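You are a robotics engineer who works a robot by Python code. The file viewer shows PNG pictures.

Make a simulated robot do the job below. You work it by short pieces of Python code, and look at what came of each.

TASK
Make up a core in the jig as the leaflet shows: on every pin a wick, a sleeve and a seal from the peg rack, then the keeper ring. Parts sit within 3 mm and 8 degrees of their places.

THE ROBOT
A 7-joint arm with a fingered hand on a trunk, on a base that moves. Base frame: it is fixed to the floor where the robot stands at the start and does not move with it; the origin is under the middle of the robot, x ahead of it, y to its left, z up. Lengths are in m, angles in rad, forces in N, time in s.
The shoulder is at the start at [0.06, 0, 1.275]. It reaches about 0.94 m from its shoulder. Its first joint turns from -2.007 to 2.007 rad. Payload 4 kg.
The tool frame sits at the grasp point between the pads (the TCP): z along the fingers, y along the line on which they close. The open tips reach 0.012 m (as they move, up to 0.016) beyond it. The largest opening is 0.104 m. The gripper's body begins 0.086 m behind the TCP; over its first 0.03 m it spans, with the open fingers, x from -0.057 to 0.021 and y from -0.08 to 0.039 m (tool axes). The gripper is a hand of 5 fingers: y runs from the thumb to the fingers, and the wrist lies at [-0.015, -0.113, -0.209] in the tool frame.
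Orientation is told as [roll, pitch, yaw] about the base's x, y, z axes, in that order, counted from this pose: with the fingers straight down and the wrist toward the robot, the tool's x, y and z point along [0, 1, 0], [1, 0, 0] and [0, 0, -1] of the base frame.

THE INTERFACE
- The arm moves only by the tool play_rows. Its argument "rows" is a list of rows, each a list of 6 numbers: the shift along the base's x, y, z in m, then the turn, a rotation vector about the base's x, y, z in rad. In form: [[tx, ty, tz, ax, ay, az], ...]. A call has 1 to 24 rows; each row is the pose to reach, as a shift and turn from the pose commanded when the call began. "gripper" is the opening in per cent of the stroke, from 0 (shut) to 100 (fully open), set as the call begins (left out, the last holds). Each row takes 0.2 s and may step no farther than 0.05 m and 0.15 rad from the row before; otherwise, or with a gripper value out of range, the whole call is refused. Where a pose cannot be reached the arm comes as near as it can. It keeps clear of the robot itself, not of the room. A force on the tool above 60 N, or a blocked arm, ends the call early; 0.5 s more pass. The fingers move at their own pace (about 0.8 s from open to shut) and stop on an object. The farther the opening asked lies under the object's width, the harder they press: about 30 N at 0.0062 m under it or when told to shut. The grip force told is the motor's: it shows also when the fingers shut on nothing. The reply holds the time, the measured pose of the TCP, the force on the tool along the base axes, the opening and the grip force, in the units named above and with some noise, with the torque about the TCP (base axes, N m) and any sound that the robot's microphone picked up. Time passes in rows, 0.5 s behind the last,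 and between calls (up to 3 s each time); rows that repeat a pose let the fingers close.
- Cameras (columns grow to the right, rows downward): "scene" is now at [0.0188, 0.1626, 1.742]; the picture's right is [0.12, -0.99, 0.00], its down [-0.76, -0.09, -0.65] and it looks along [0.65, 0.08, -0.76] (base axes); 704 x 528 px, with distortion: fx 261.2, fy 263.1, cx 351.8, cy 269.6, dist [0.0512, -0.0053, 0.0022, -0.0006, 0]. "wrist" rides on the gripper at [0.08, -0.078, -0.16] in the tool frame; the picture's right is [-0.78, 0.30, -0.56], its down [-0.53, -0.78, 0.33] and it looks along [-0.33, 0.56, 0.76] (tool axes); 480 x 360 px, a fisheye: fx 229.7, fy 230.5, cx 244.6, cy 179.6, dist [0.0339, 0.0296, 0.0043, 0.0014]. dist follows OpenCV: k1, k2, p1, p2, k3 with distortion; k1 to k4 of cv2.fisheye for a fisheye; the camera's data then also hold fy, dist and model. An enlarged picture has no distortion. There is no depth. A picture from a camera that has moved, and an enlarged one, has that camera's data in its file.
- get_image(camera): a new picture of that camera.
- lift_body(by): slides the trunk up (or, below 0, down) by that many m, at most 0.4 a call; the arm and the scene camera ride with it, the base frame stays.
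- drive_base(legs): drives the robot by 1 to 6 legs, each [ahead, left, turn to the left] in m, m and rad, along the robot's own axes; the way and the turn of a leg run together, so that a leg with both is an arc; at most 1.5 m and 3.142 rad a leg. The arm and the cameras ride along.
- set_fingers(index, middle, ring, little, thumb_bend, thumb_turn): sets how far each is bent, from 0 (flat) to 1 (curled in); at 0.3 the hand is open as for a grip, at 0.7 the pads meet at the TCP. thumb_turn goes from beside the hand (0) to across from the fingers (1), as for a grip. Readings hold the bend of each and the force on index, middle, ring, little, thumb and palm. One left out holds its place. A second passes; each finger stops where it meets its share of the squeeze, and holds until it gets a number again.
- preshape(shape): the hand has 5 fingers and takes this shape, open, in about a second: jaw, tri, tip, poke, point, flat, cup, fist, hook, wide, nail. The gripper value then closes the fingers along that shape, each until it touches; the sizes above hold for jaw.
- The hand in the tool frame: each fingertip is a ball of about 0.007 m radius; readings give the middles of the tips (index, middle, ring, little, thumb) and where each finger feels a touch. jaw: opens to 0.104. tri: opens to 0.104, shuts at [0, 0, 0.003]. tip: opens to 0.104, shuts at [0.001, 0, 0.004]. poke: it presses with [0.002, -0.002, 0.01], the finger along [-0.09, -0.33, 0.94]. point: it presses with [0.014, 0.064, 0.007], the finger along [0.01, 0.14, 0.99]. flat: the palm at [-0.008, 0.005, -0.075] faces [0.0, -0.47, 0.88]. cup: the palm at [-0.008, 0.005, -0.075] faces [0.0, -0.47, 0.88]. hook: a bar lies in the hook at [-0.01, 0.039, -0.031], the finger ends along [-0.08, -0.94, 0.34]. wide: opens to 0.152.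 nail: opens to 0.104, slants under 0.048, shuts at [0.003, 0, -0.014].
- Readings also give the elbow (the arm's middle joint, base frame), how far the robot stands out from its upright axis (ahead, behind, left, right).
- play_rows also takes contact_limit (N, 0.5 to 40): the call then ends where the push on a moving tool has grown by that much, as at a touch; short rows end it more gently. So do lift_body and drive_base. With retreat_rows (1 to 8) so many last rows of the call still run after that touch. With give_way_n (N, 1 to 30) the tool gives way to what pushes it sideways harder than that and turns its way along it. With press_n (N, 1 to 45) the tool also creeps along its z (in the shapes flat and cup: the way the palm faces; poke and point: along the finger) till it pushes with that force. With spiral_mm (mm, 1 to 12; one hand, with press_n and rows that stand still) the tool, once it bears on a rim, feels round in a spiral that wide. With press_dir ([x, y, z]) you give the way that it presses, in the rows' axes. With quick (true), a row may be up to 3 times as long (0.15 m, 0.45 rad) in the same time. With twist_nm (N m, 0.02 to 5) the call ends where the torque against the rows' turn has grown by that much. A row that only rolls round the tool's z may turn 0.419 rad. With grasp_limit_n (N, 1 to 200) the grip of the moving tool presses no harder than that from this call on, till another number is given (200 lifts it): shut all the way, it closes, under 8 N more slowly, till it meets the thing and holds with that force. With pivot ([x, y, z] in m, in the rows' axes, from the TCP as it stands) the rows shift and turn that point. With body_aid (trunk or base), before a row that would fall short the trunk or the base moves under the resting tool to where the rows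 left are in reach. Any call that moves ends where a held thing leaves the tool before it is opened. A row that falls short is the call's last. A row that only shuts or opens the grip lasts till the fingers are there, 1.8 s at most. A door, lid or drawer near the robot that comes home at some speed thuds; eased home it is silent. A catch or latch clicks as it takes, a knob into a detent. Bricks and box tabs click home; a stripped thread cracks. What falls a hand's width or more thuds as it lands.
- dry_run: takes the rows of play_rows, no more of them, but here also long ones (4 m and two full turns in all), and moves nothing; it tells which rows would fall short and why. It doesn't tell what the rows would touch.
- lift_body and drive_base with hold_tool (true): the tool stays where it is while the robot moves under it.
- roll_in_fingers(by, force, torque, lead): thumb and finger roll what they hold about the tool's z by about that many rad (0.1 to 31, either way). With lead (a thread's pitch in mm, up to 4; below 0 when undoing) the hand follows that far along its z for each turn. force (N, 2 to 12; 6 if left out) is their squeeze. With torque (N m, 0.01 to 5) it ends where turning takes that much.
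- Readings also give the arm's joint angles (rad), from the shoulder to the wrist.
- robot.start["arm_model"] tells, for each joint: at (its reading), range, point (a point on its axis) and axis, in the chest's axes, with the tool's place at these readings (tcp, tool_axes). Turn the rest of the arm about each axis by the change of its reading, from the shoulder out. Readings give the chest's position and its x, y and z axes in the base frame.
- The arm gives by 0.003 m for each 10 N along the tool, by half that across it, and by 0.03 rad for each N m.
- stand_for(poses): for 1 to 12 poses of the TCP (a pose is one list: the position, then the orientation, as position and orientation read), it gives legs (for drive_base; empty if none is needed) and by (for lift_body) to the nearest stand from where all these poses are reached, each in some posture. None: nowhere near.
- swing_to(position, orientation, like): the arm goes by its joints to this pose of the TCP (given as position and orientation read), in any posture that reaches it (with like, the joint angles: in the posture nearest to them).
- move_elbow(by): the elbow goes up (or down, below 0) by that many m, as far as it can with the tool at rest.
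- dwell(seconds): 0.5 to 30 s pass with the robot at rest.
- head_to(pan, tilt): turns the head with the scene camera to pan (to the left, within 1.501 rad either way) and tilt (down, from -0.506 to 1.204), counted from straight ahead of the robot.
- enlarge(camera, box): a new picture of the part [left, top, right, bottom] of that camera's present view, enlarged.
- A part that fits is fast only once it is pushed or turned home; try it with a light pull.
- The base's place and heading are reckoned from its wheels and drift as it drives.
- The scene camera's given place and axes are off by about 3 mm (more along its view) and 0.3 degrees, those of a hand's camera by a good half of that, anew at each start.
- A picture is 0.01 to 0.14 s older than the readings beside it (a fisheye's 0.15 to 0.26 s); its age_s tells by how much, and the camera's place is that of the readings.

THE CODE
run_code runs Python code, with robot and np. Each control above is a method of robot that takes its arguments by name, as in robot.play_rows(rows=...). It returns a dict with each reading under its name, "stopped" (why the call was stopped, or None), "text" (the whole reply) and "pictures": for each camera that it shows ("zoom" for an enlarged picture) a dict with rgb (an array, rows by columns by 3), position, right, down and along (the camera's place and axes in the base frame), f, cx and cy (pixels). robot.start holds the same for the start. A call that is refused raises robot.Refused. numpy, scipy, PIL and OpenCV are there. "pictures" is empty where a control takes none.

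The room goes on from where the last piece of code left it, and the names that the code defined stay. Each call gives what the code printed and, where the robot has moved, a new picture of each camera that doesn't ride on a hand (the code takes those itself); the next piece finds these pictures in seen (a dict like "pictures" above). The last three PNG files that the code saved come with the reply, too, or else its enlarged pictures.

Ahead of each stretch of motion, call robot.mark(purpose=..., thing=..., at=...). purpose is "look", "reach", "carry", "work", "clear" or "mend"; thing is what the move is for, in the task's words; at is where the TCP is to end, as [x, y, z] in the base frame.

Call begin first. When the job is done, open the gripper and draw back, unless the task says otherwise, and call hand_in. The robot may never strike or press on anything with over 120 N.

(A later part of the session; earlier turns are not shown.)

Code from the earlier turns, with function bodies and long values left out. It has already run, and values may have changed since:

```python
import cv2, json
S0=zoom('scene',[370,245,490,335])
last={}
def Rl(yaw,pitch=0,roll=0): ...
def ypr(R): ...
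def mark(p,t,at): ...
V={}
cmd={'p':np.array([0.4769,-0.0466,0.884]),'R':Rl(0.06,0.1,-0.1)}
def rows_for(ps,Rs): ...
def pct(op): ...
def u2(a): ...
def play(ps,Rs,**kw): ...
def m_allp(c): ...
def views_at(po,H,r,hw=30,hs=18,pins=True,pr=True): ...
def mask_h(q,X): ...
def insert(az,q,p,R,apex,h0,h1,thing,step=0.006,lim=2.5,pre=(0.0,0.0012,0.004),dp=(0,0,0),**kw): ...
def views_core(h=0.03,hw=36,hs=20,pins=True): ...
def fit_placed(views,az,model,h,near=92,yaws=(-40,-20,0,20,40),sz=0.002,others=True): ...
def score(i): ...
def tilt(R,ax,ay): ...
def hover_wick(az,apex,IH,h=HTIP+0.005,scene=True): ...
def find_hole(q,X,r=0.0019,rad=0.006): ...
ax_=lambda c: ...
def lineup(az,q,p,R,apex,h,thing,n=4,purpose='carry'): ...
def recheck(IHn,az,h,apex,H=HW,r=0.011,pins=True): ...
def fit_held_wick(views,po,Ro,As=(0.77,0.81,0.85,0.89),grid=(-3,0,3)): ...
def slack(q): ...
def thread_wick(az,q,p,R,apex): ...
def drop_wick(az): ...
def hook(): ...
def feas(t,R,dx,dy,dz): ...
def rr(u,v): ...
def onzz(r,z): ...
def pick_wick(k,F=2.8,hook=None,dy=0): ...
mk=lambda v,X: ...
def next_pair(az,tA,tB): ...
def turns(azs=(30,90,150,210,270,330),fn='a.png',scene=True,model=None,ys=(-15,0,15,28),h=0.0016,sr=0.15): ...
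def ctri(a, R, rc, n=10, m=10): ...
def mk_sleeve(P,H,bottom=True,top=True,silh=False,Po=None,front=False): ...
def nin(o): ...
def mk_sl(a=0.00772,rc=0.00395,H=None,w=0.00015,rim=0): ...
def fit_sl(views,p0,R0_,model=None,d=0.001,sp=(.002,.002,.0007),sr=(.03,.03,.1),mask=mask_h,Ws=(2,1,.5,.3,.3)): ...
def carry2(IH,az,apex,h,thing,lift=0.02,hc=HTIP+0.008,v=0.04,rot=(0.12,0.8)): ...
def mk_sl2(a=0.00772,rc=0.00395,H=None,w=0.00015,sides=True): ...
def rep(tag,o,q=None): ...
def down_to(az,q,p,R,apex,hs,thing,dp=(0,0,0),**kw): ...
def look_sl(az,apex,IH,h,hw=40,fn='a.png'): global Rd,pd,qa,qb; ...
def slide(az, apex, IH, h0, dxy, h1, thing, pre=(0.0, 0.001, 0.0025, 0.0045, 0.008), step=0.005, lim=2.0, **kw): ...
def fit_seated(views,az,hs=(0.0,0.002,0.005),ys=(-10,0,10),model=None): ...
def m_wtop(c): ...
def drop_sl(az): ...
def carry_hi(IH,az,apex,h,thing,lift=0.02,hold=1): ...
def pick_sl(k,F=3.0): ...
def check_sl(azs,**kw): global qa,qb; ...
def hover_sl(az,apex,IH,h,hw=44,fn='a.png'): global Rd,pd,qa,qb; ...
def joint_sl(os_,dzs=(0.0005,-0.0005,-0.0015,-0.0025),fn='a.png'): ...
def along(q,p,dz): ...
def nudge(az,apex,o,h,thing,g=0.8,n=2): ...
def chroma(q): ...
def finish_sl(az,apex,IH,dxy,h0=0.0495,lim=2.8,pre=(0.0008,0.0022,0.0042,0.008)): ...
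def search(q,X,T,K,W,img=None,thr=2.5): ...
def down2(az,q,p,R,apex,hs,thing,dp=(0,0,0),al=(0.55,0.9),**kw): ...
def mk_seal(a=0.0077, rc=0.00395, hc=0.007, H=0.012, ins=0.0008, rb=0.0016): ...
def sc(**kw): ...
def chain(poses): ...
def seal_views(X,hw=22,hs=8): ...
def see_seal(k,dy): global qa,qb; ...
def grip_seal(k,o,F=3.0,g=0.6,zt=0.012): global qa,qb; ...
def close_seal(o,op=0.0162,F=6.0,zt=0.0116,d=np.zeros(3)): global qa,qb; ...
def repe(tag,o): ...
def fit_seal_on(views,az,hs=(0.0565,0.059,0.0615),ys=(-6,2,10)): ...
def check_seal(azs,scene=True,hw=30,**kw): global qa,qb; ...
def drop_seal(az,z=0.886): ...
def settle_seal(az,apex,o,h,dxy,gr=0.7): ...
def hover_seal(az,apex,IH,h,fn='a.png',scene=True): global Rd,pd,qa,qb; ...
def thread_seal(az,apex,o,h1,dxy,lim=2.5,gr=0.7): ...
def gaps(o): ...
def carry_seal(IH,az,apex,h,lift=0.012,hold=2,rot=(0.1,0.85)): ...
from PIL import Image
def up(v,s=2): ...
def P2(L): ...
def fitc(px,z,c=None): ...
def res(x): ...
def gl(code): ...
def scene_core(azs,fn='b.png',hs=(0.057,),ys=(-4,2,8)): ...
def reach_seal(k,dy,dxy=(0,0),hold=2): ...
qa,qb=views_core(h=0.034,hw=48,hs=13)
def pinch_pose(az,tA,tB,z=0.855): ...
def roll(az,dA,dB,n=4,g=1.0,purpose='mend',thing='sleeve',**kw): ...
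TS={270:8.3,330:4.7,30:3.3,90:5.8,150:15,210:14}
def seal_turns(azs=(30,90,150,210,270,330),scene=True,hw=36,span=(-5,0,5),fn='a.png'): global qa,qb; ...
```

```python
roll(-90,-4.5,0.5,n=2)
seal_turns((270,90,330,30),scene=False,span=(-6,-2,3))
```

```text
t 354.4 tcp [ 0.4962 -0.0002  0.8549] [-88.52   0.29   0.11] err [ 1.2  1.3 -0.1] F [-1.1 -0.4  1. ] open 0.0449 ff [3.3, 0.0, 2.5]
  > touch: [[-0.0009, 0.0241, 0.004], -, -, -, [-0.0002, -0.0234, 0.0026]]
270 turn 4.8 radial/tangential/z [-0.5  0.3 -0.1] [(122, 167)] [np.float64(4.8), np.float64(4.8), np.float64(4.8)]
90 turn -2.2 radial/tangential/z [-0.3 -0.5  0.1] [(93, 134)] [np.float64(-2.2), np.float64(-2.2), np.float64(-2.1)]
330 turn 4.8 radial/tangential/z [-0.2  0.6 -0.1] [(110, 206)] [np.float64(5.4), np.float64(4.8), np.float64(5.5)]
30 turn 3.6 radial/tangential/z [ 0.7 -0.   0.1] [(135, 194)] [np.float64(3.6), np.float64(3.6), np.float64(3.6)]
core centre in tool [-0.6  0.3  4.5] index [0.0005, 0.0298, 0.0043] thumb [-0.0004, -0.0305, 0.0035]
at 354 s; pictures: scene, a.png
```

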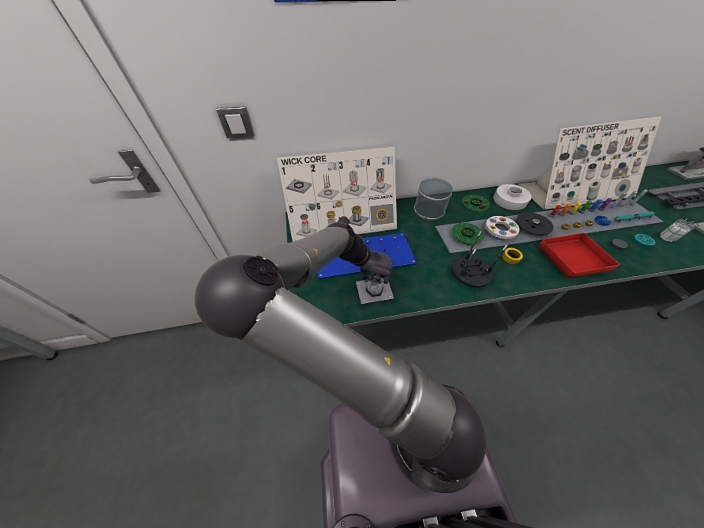

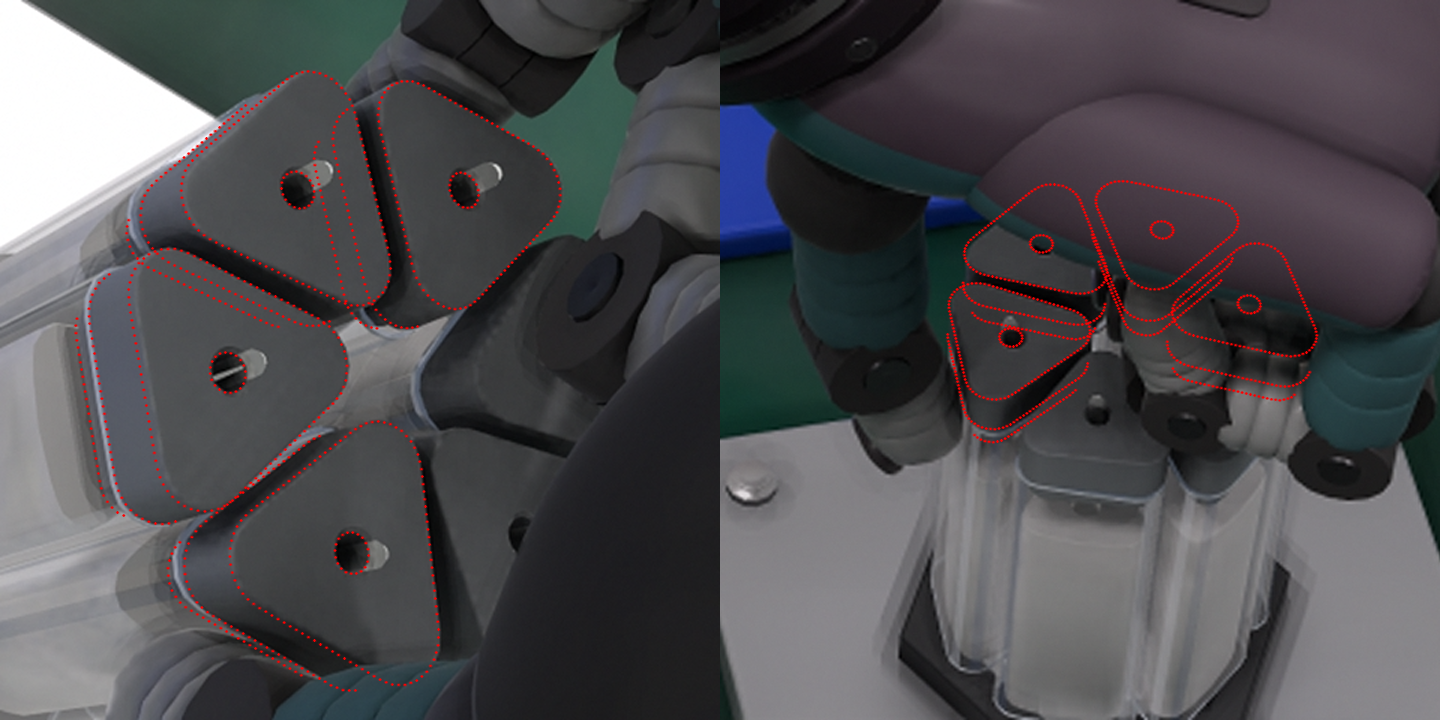

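```python
def next_pair(az,tA,tB,over=2.0):
    t,R_=pinch_pose(az,tA,tB); p0=cmd['p'].copy(); x=R_[:,0]; y0=ypr(cmd['R'])[0]; y1=ypr(R_)[0]; dy_=(y1-y0+180)%360-180
    n=int(np.ceil(abs(dy_+over)/8.2))+1; s=np.r_[0.5,np.ones(n-2),0.5].cumsum(); s/=s[-1]
    ps=[p0]+[p0+(t-x*0.0005-p0)*a for a in s]+[t,t,t]; Rs=[cmd['R']]+[Rl(y0+(dy_+over)*a) for a in s]+[R_]*3
    d=robot.dry_run(rows=rows_for(ps,Rs))['text']
    if not d.startswith('every'): raise Exception(d)
    mark('mend','sleeve',t); return play(ps,Rs,gripper=pct(0.064))
next_pair(-30,4.8,11)
TS[150]=11; seal_turns((330,150,30,90),scene=False,span=(-5,0,5))
```

```text
t 357.5 tcp [ 0.4957 -0.0026  0.856 ] [-25.1    0.17  -0.23] err [ 1. -1.  1.] F [-0.4 -0.2  0.2] open 0.0636 ff [0.1, 0.1, 0.0]
330 turn 4.6 radial/tangential/z [-0.2  0.  -0.2] [(115, 172)] [np.float64(4.6), np.float64(4.6), np.float64(4.6)]
150 turn 10.2 radial/tangential/z [-0.3  0.5 -0.3] [(138, 199)] [np.float64(10.3), np.float64(10.3), np.float64(10.2)]
30 turn 2.5 radial/tangential/z [-0.  -0.3 -0.1] [(144, 211)] [np.float64(2.4), np.float64(2.4), np.float64(2.5)]
90 turn -2.3 radial/tangential/z [-0.1 -0.2 -0.1] [(156, 196)] [np.float64(-2.4), np.float64(-2.3), np.float64(-2.3)]
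core centre in tool [ 1.1 -0.1  4.7] index [0.0, 0.0394, 0.0043] thumb [-0.0005, -0.04, 0.0033]
at 358 s; pictures: scene, a.png
```

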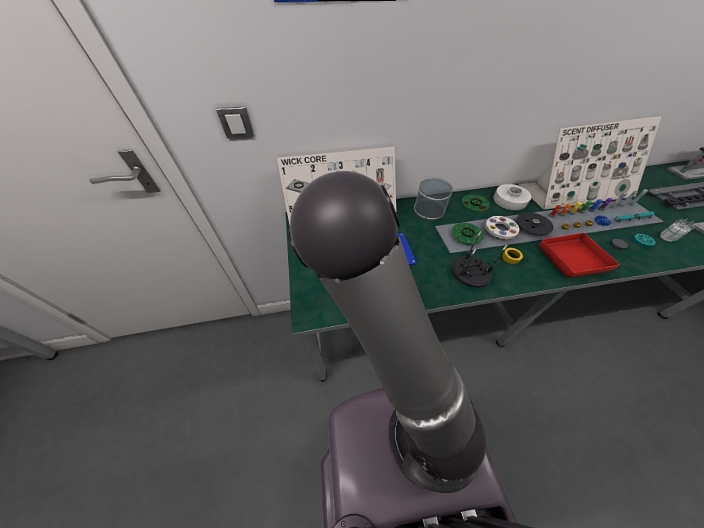

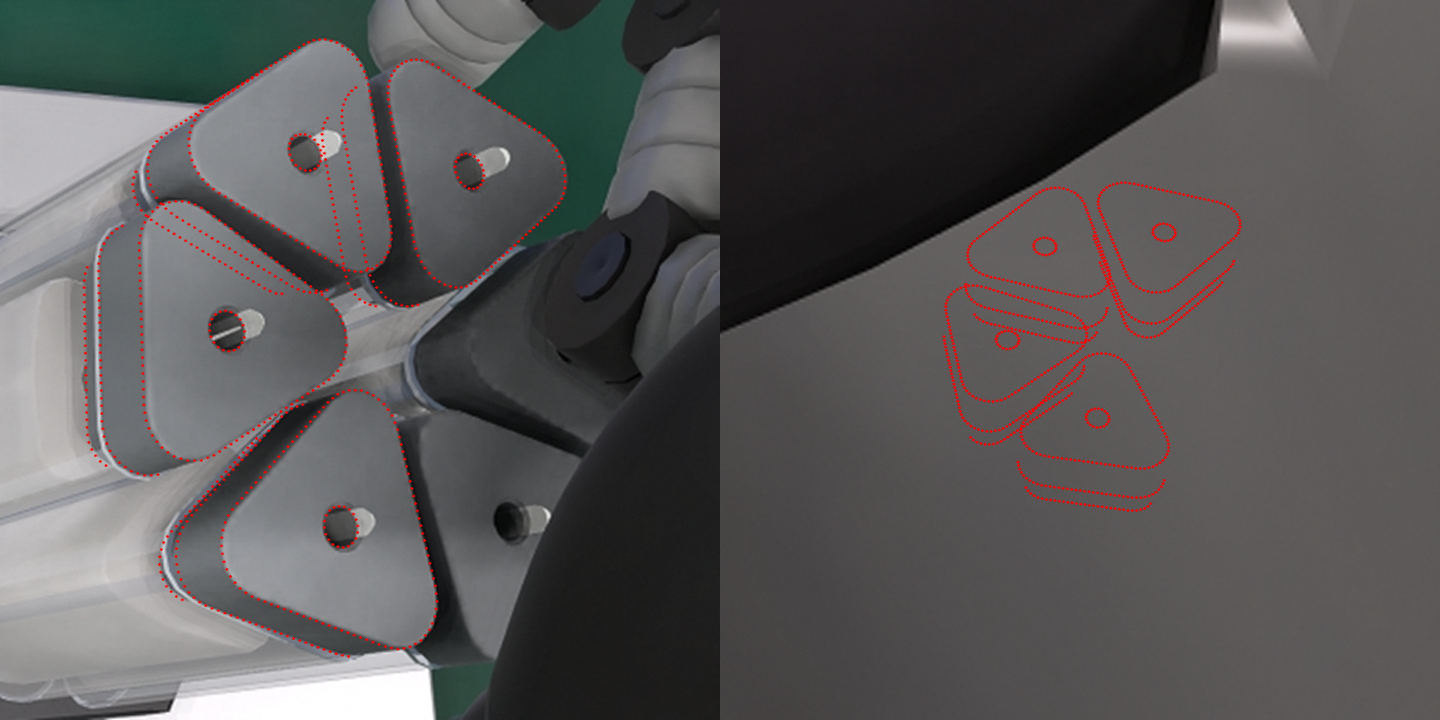

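```python
mark('mend','sleeve',cmd['p'])
play([cmd['p']]*2,[cmd['R']]*2,gripper=pct(0.0455),grasp_limit_n=1)
seal_turns((330,150,30,90),scene=False,span=(-4,0,4))
```

```text
t 359.1 tcp [ 0.496  -0.0028  0.8563] [-25.21   0.17  -0.23] err [ 1.2 -1.2  1.3] F [ 0.5 -0.2 -0. ] open 0.0479 ff [1.0, 0.1, 0.0]
  > touch: [[0.0001, 0.0239, 0.0043], -, -, -, -]
330 turn 6.3 radial/tangential/z [-0.3 -0.2 -0.1] [(120, 174)] [np.float64(6.3), np.float64(6.4), np.float64(6.4)]
150 turn 9.9 radial/tangential/z [-0.2  0.4 -0.1] [(122, 172)] [np.float64(9.9), np.float64(10.0), np.float64(10.1)]
30 turn 3.1 radial/tangential/z [-0.  -0.2 -0.1] [(145, 210)] [np.float64(3.1), np.float64(3.1), np.float64(3.1)]
90 turn -1.5 radial/tangential/z [ 0. -0. -0.] [(153, 194)] [np.float64(-1.5), np.float64(-1.4), np.float64(-1.4)]
core centre in tool [ 1.  -0.   5.5] index [0.0002, 0.0299, 0.0042] thumb [0.0001, -0.0335, 0.0039]
at 359 s; pictures: scene, a.png
```

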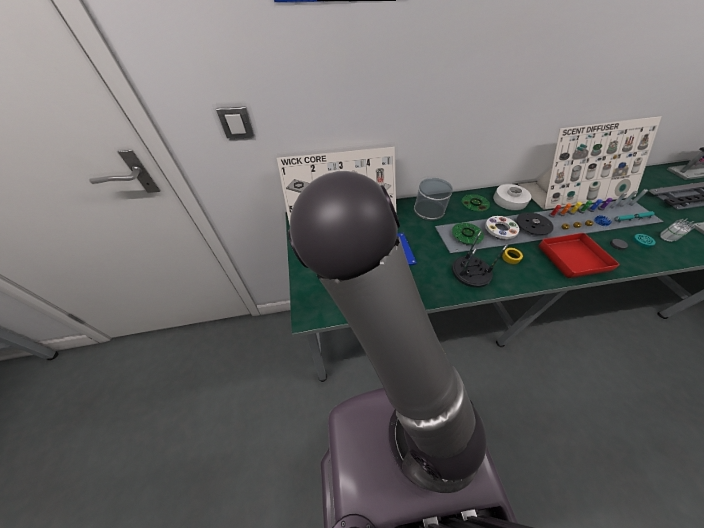

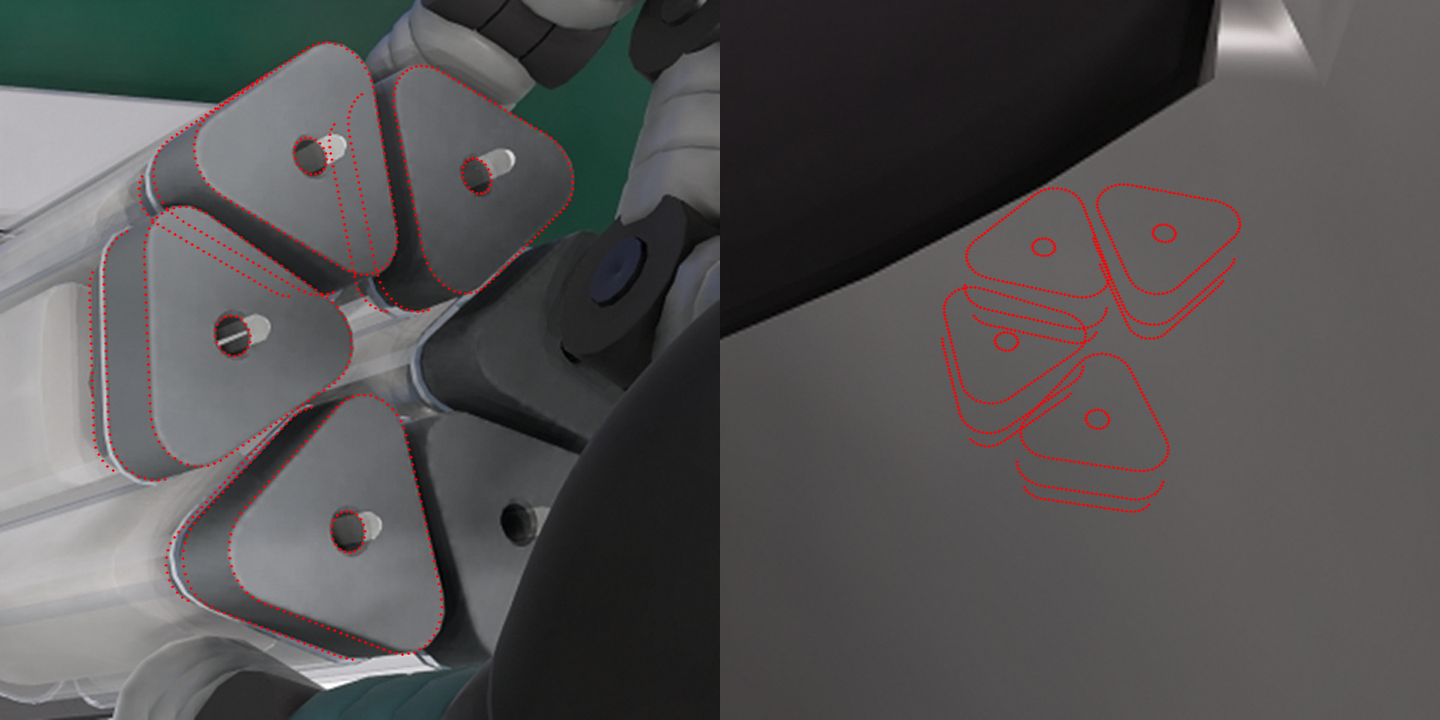

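```python
play([cmd['p']],[cmd['R']],gripper=pct(0.042),grasp_limit_n=1)
seal_turns((330,150),scene=False,span=(-4,0,4))
if min(last['finger forces'][0],last['finger forces'][4])>0.5:
    roll(-30,-TS[330]-0.5,-TS[150]-0.5,n=4); TS[330]=1; TS[150]=1
    seal_turns((330,150,30,90),scene=False,span=(-6,0,6))
```

```text
t 364.3 tcp [ 0.4959 -0.0027  0.8563] [-25.21   0.17  -0.23] err [ 1.1 -1.1  1.3] F [ 1.1 -0.4  0.1] open 0.0479 ff [1.1, 0.1, 0.0]
  > touch: [[0.0001, 0.0248, 0.0045], -, -, -, -]
330 turn 6.4 radial/tangential/z [-0.3 -0.2 -0.1] [(122, 174)] [np.float64(6.4), np.float64(6.4), np.float64(6.4)]
150 turn 9.7 radial/tangential/z [-0.2  0.4 -0.1] [(126, 172)] [np.float64(9.7), np.float64(9.9), np.float64(9.9)]
core centre in tool [1.  0.  5.4] index [0.0002, 0.0299, 0.0042] thumb [0.0001, -0.0335, 0.0039]
at 364 s; pictures: scene, a.png
```

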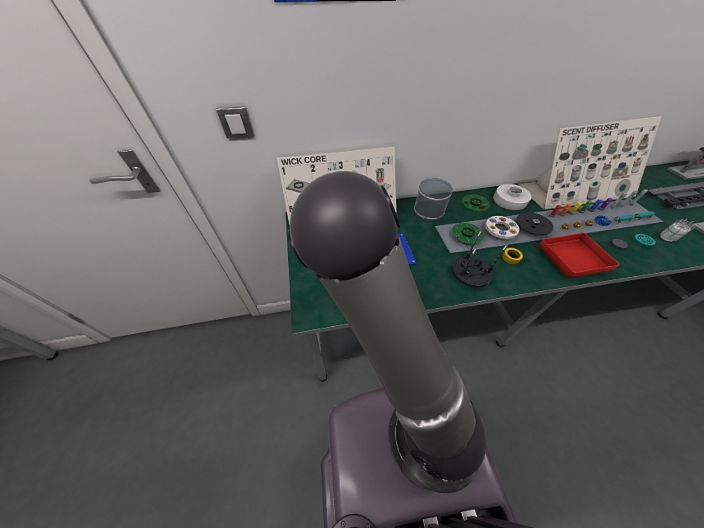

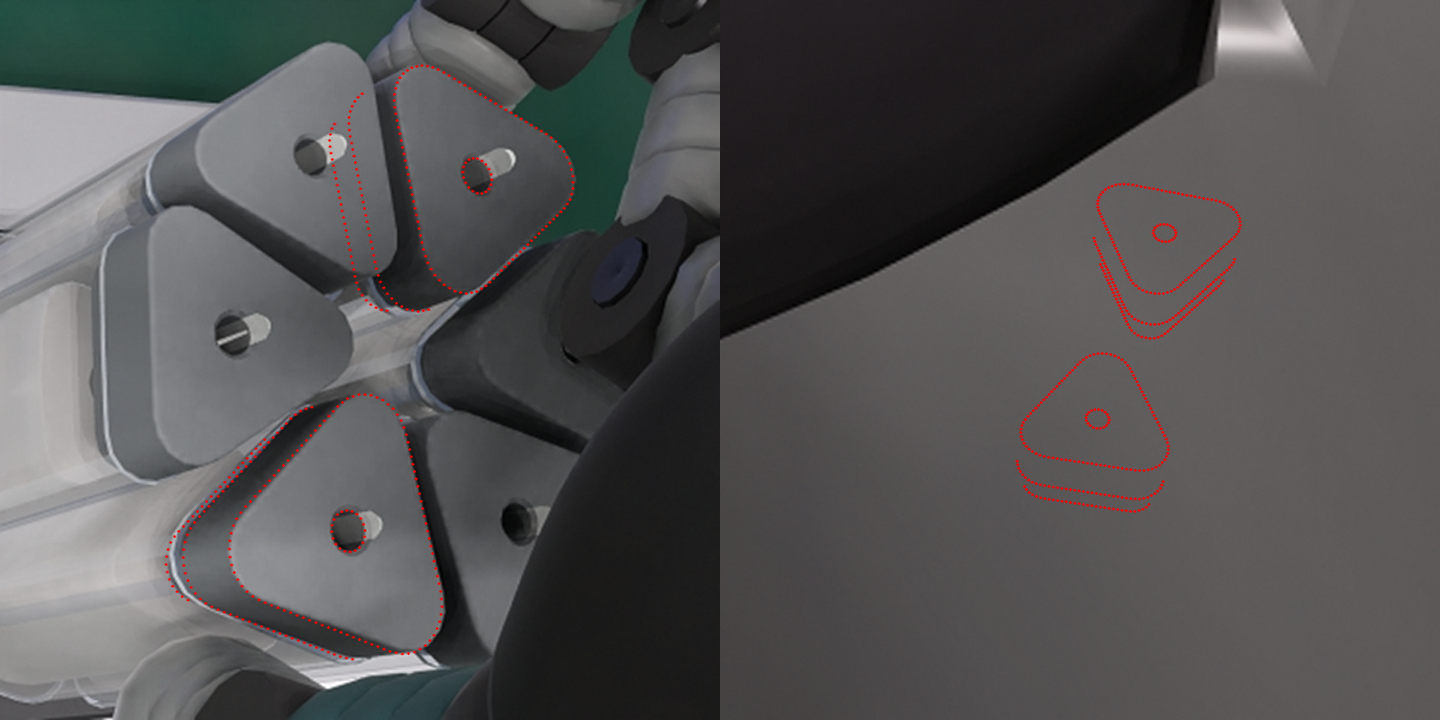

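```python
t_=cmd['p']+cmd['R'][:,1]*0.0009; mark('mend','sleeve',t_)
play([t_]*2,[cmd['R']]*2,grasp_limit_n=1.5)
seal_turns((330,150),scene=False,span=(-4,0,4))
if min(last['finger forces'][0],last['finger forces'][4])>0.5:
    roll(-30,-TS[330]-0.5,-TS[150]-0.5,n=4); TS[330]=1; TS[150]=1
    seal_turns((330,150,30,90),scene=False,span=(-6,0,6))
```

```text
t 365.1 tcp [ 0.4955 -0.0035  0.8558] [-25.21   0.17  -0.23] err [-0.1 -1.5  0.8] F [ 0.8  0.2 -0.1] open 0.0448 ff [1.4, 0.1, 0.8]
  > touch: [[-0.0002, 0.0232, 0.0043], -, -, -, [0.0011, -0.0246, 0.0029]]
330 turn -0.6 radial/tangential/z [-0.6 -0.2 -0.1] [(113, 174)] [np.float64(-0.6), np.float64(-0.5), np.float64(-0.4)]
150 turn 10.9 radial/tangential/z [-0.4  0.3 -0.2] [(110, 163)] [np.float64(10.9), np.float64(10.9), np.float64(10.5)]
core centre in tool [ 1.7 -0.9  5.6] index [-0.0004, 0.0299, 0.0047] thumb [0.001, -0.0318, 0.0027]
t 367.2 tcp [ 0.496  -0.0007  0.8558] [-27.33   0.17  -0.4 ] err [0.1 0.5 0.8] F [-0.5 -0.7  0.8] open 0.0451 ff [1.9, 0.0, 2.2]
  > touch: [[0.0003, 0.0238, 0.0033], -, -, -, [0.0001, -0.0242, 0.0036]]
330 turn -0.0 radial/tangential/z [-0.3 -0.4  0.1] [(112, 182)] [np.float64(-0.1), np.float64(-0.0), np.float64(0.1)]
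150 turn 3.4 radial/tangential/z [-0.5  0.2 -0. ] [(109, 131)] [np.float64(3.4), np.float64(3.4), np.float64(3.5)]
30 turn 2.8 radial/tangential/z [-0.1 -0.2 -0.1] [(135, 210)] [np.float64(2.8), np.float64(2.9), np.float64(2.9)]
90 turn -0.4 radial/tangential/z [-0.  0. -0.] [(163, 194)] [np.float64(-0.4), np.float64(-0.4), np.float64(-0.5)]
core centre in tool [-0.2 -0.3  5.3] index [0.0006, 0.0303, 0.0041] thumb [-0.0004, -0.0305, 0.0033]
at 367 s; pictures: scene, a.png
```

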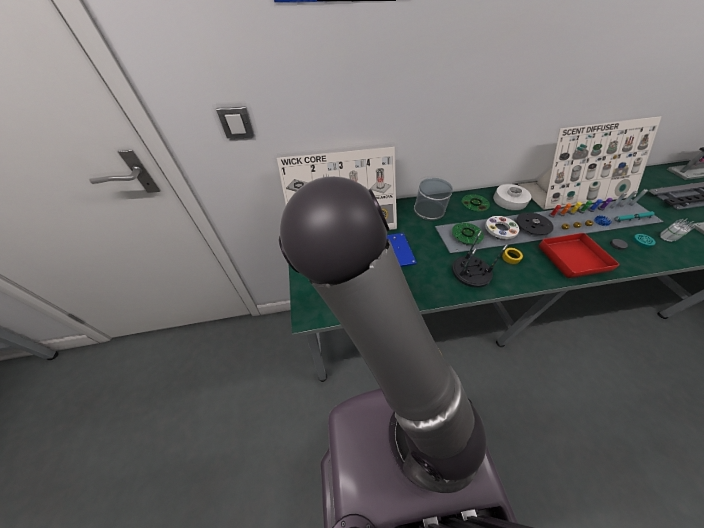

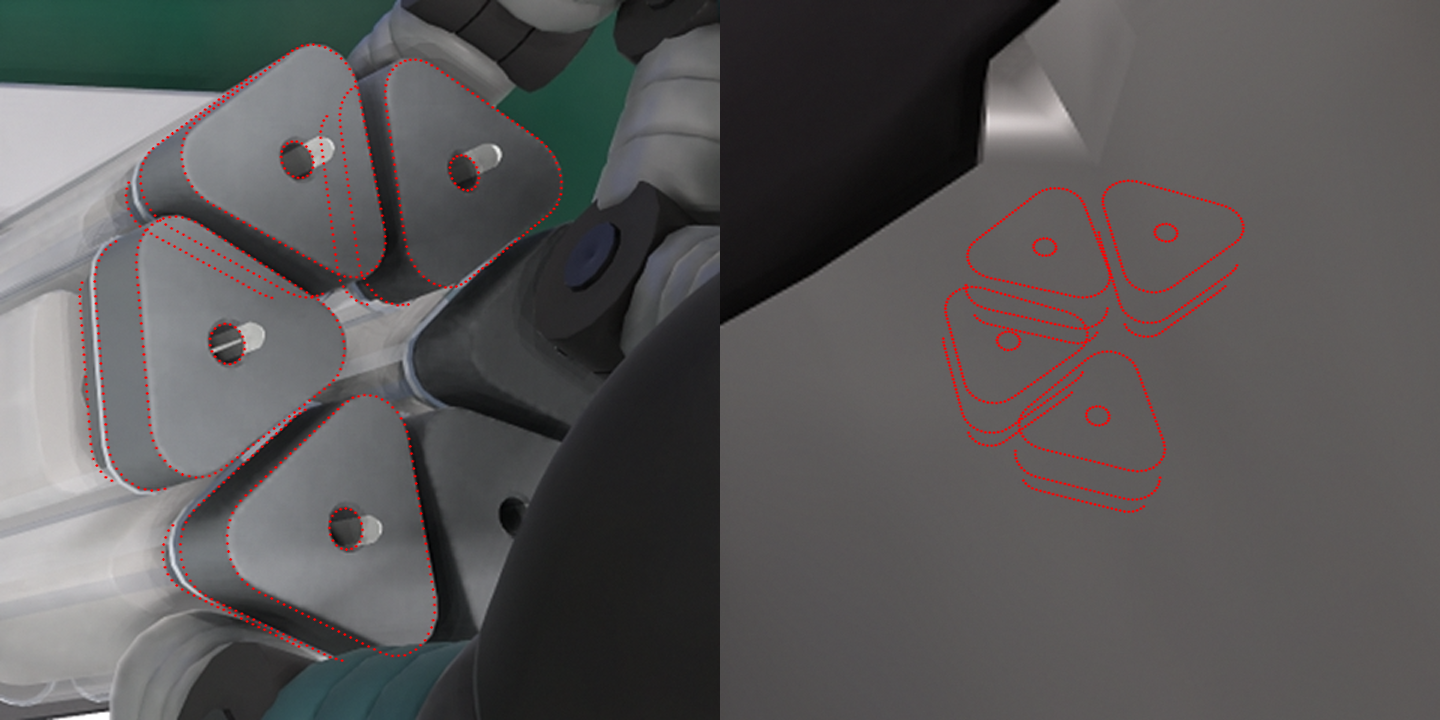

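```python
next_pair(30,3,12)
TS[210]=11; seal_turns((30,210,90,150),scene=False,span=(-5,0,5))
```

```text
t 371.2 tcp [ 0.4941 -0.0018  0.8556] [34.49  0.11 -0.17] err [-0.9 -0.   0.6] F [ 0.5 -0.2 -0. ] open 0.0638 ff [0.0, 0.0, 0.1]
30 turn 3.6 radial/tangential/z [ 0.2  0.1 -0.1] [(122, 172)] [np.float64(3.6), np.float64(3.7), np.float64(3.8)]
210 turn 11.6 radial/tangential/z [-0.4  0.2 -0.3] [(155, 185)] [np.float64(11.6), np.float64(11.6), np.float64(11.6)]
90 turn -1.3 radial/tangential/z [ 0.2 -0.3 -0.3] [(126, 186)] [np.float64(-1.3), np.float64(-1.2), np.float64(-1.2)]
150 turn 0.5 radial/tangential/z [-0.2 -0.  -0.1] [(146, 194)] [np.float64(0.5), np.float64(0.5), np.float64(0.5)]
core centre in tool [0.1 1.2 4. ] index [0.0, 0.04, 0.0034] thumb [0.0017, -0.0397, 0.0024]
at 371 s; pictures: scene, a.png
```

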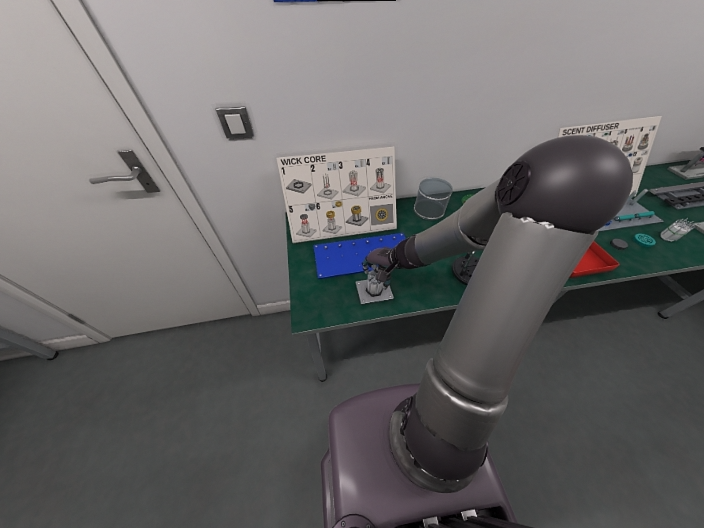

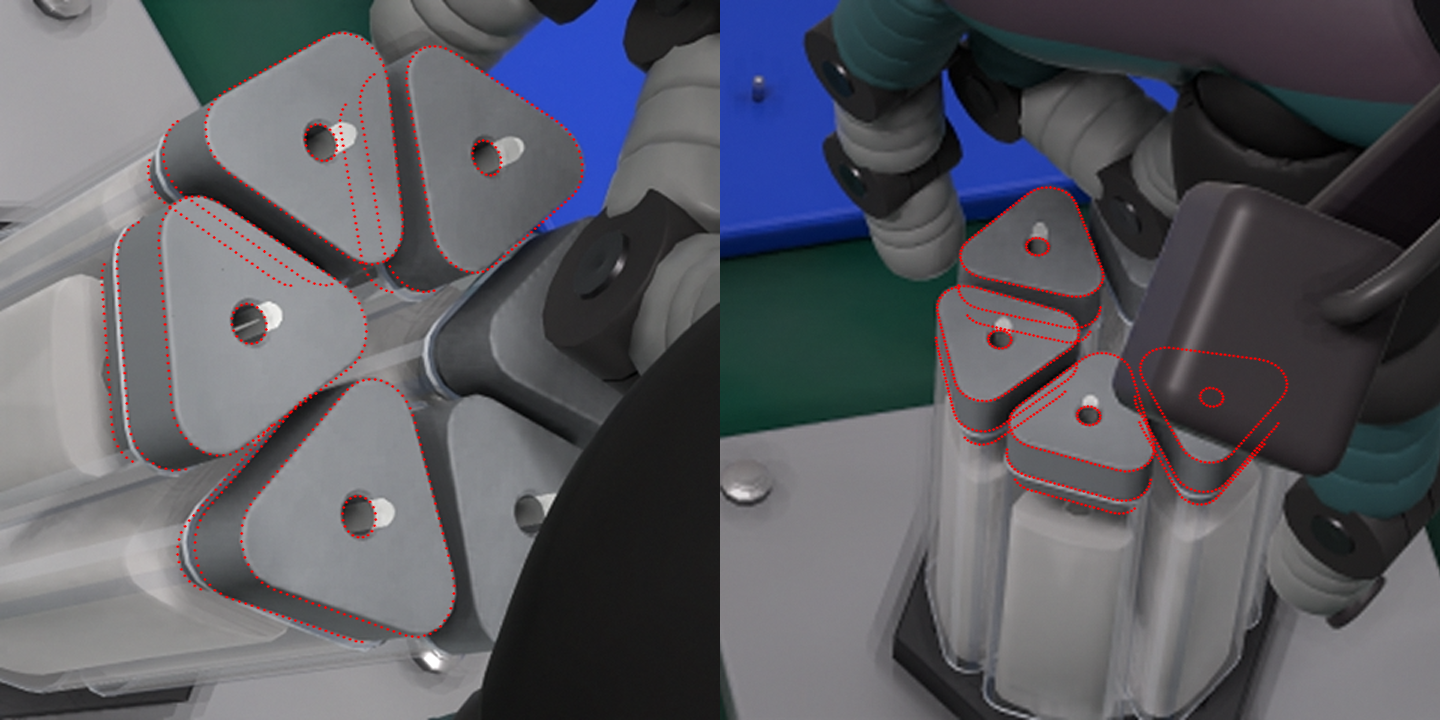

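```python
t_=cmd['p']+cmd['R'][:,1]*0.0011; mark('mend','sleeve',t_)
play([t_]*2,[cmd['R']]*2,gripper=pct(0.043),grasp_limit_n=1.5)
seal_turns((30,210),scene=False,span=(-4,0,4))
if min(last['finger forces'][0],last['finger forces'][4])>0.5:
    roll(30,-TS[30]-0.5,-TS[210]-1.0,n=4); TS[30]=1; TS[210]=1
    seal_turns((30,210,90,150),scene=False,span=(-6,0,6))
```

```text
t 372.3 tcp [ 0.4953 -0.0021  0.8548] [34.49  0.11 -0.11] err [-0.6 -1.  -0.2] F [ 0.1  0.7 -0.6] open 0.0475 ff [0.7, 0.0, 0.4]
  > touch: [[0.0004, 0.0243, 0.0038], -, -, -, [0.0009, -0.024, 0.0028]]
30 turn 4.6 radial/tangential/z [-0.2 -0.2 -0.1] [(121, 172)] [np.float64(4.6), np.float64(4.7), np.float64(4.7)]
210 turn 10.4 radial/tangential/z [-0.4 -0.   0. ] [(125, 135)] [np.float64(10.4), np.float64(10.5), np.float64(10.5)]
core centre in tool [-0.7 -0.5  4. ] index [0.0006, 0.03, 0.0037] thumb [0.0003, -0.0308, 0.0037]
at 372 s; pictures: scene, a.png
```

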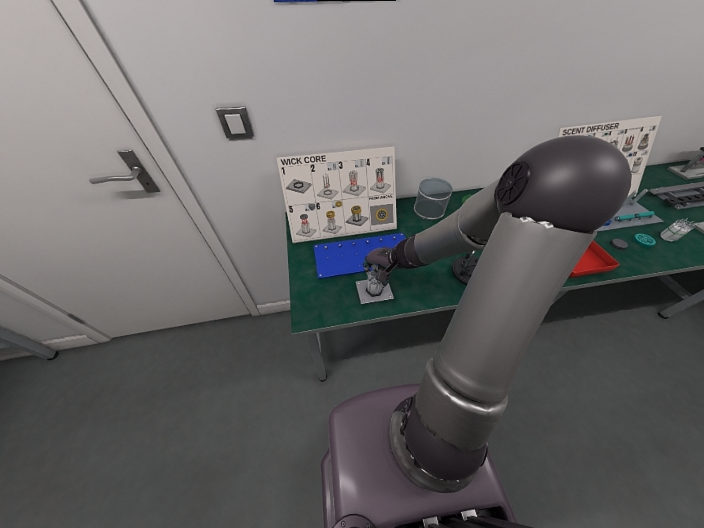

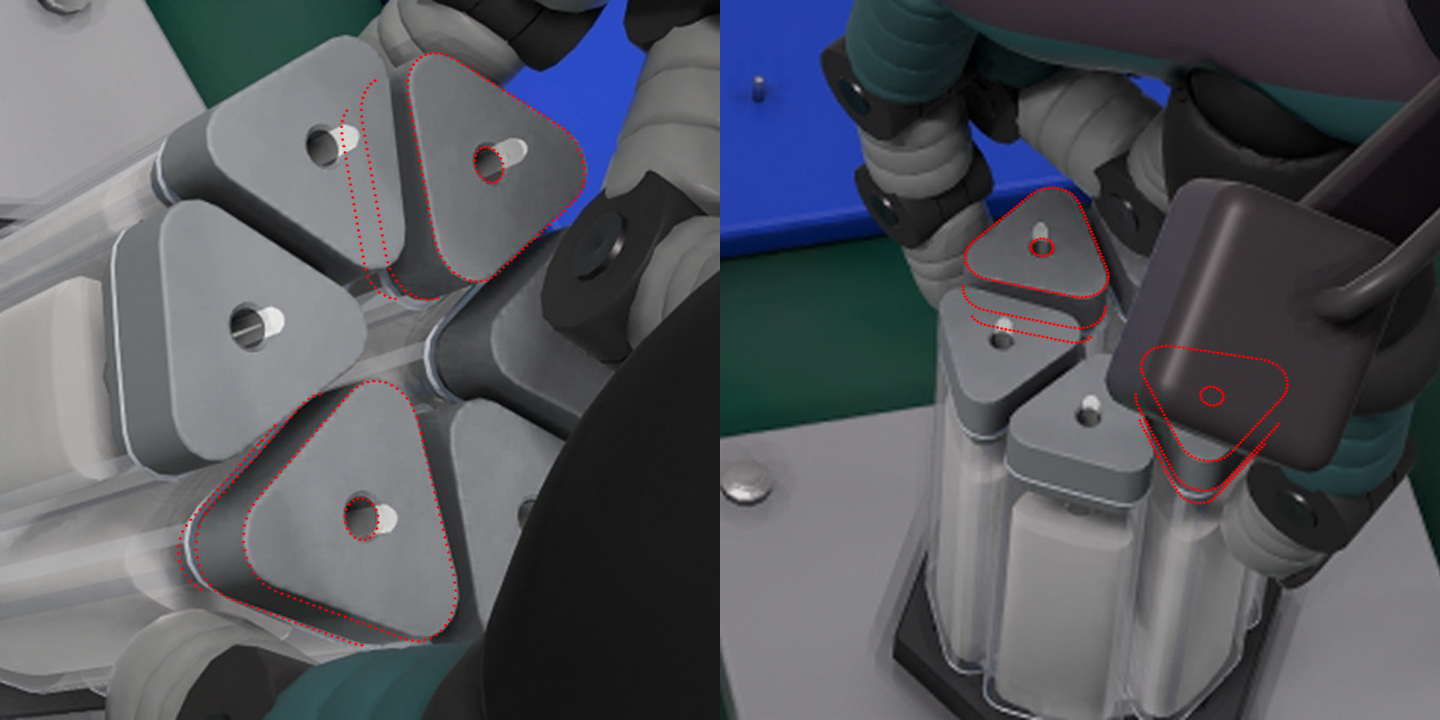

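```python
roll(30,-TS[30]-0.5,-TS[210]-1.0,n=4); TS[30]=1; TS[210]=1
seal_turns((30,210,90,150),scene=False,span=(-6,0,6))
```

```text
t 373.4 tcp [ 0.4964 -0.0009  0.854 ] [32.03  0.17 -0.11] err [ 0.7 -0.1 -1. ] F [ 0.7  0.9 -0.5] open 0.0449 ff [1.7, 0.0, 0.5]
  > touch: [[-0.0001, 0.0239, 0.0043], -, -, -, [-0.0001, -0.0246, 0.0029]]
30 turn 1.2 radial/tangential/z [-0.4 -0.2 -0.1] [(124, 173)] [np.float64(1.2), np.float64(1.2), np.float64(1.3)]
210 turn 1.6 radial/tangential/z [-0.4  0.1 -0. ] [(96, 111)] [np.float64(1.6), np.float64(1.7), np.float64(1.8)]
90 turn -1.1 radial/tangential/z [ 0.1  0.2 -0.1] [(140, 208)] [np.float64(-1.1), np.float64(-1.0), np.float64(-1.0)]
150 turn 1.0 radial/tangential/z [ 0.3  0.1 -0. ] [(167, 194)] [np.float64(1.0), np.float64(1.0), np.float64(1.0)]
core centre in tool [-1.  -0.3  4.7] index [0.0004, 0.029, 0.0039] thumb [0.0003, -0.0308, 0.0037]
at 374 s; pictures: scene, a.png
```

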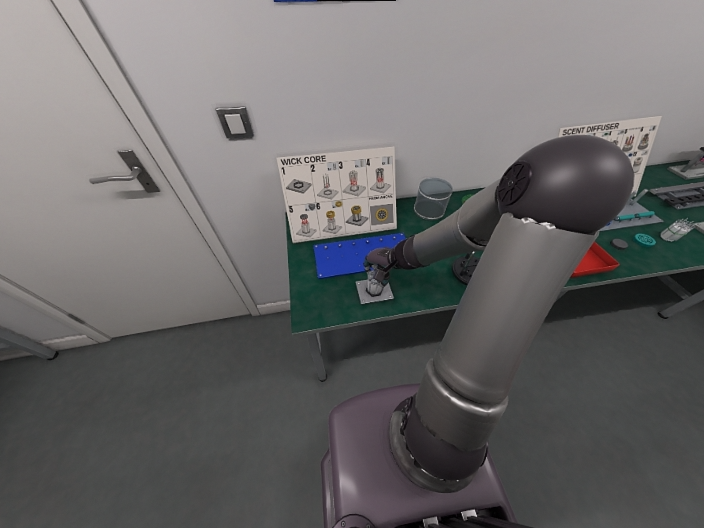

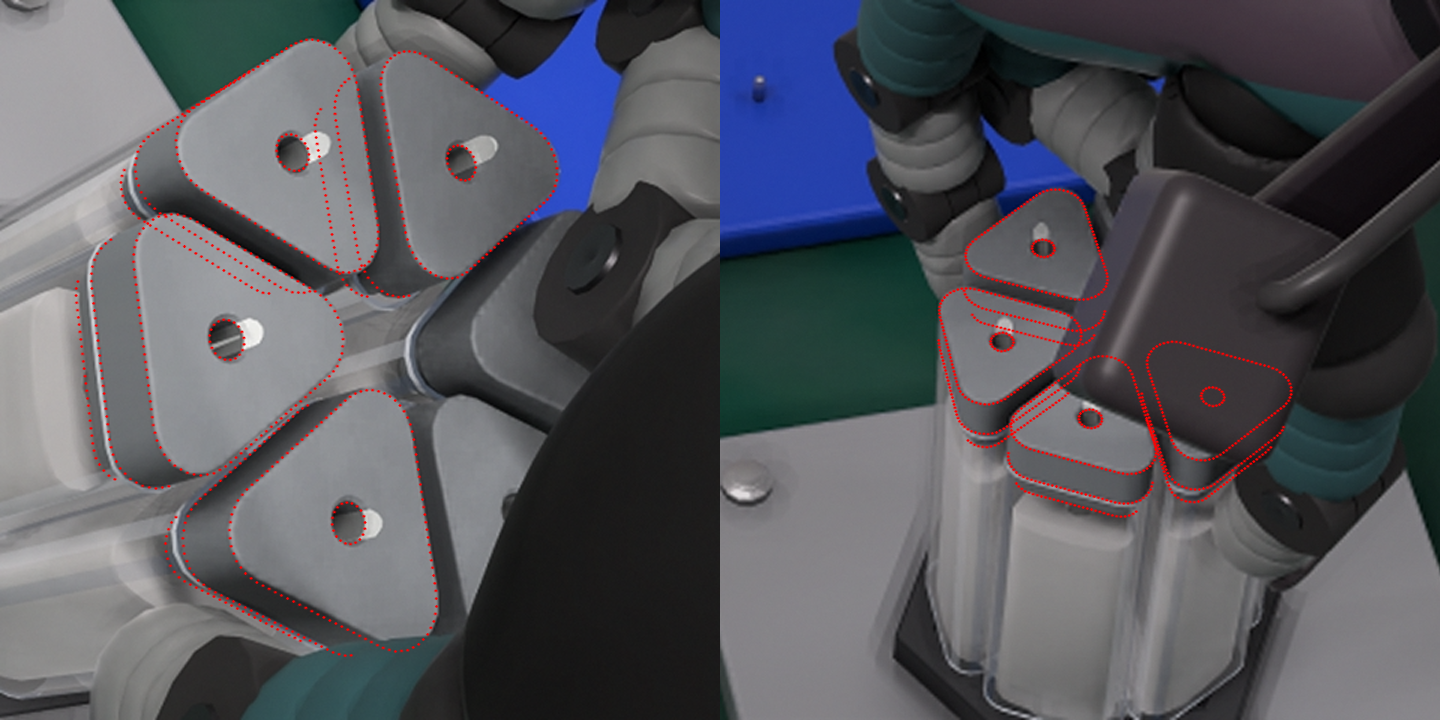

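```python
up(V['post3']).save('r1.png'); up(V['ring3']).save('r2.png')
for n_ in ('S0','W0','S1','W1r'):
    v_=globals().get(n_); 
    if v_ is not None: print(n_,v_['rgb'].shape,np.round(v_['position'],3))
Image.fromarray(S0['rgb']).resize((1408,1056),Image.LANCZOS).save('r3.png')
```

```text
S0 (525, 704, 3) [0.019 0.163 1.742]
W0 (480, 480, 3) [0.398 0.035 1.264]
S1 (525, 704, 3) [ 0.184 -0.369  1.739]
W1r (480, 480, 3) [ 0.561 -0.247  1.263]
at 374 s; pictures: r1.png, r2.png, r3.png
```

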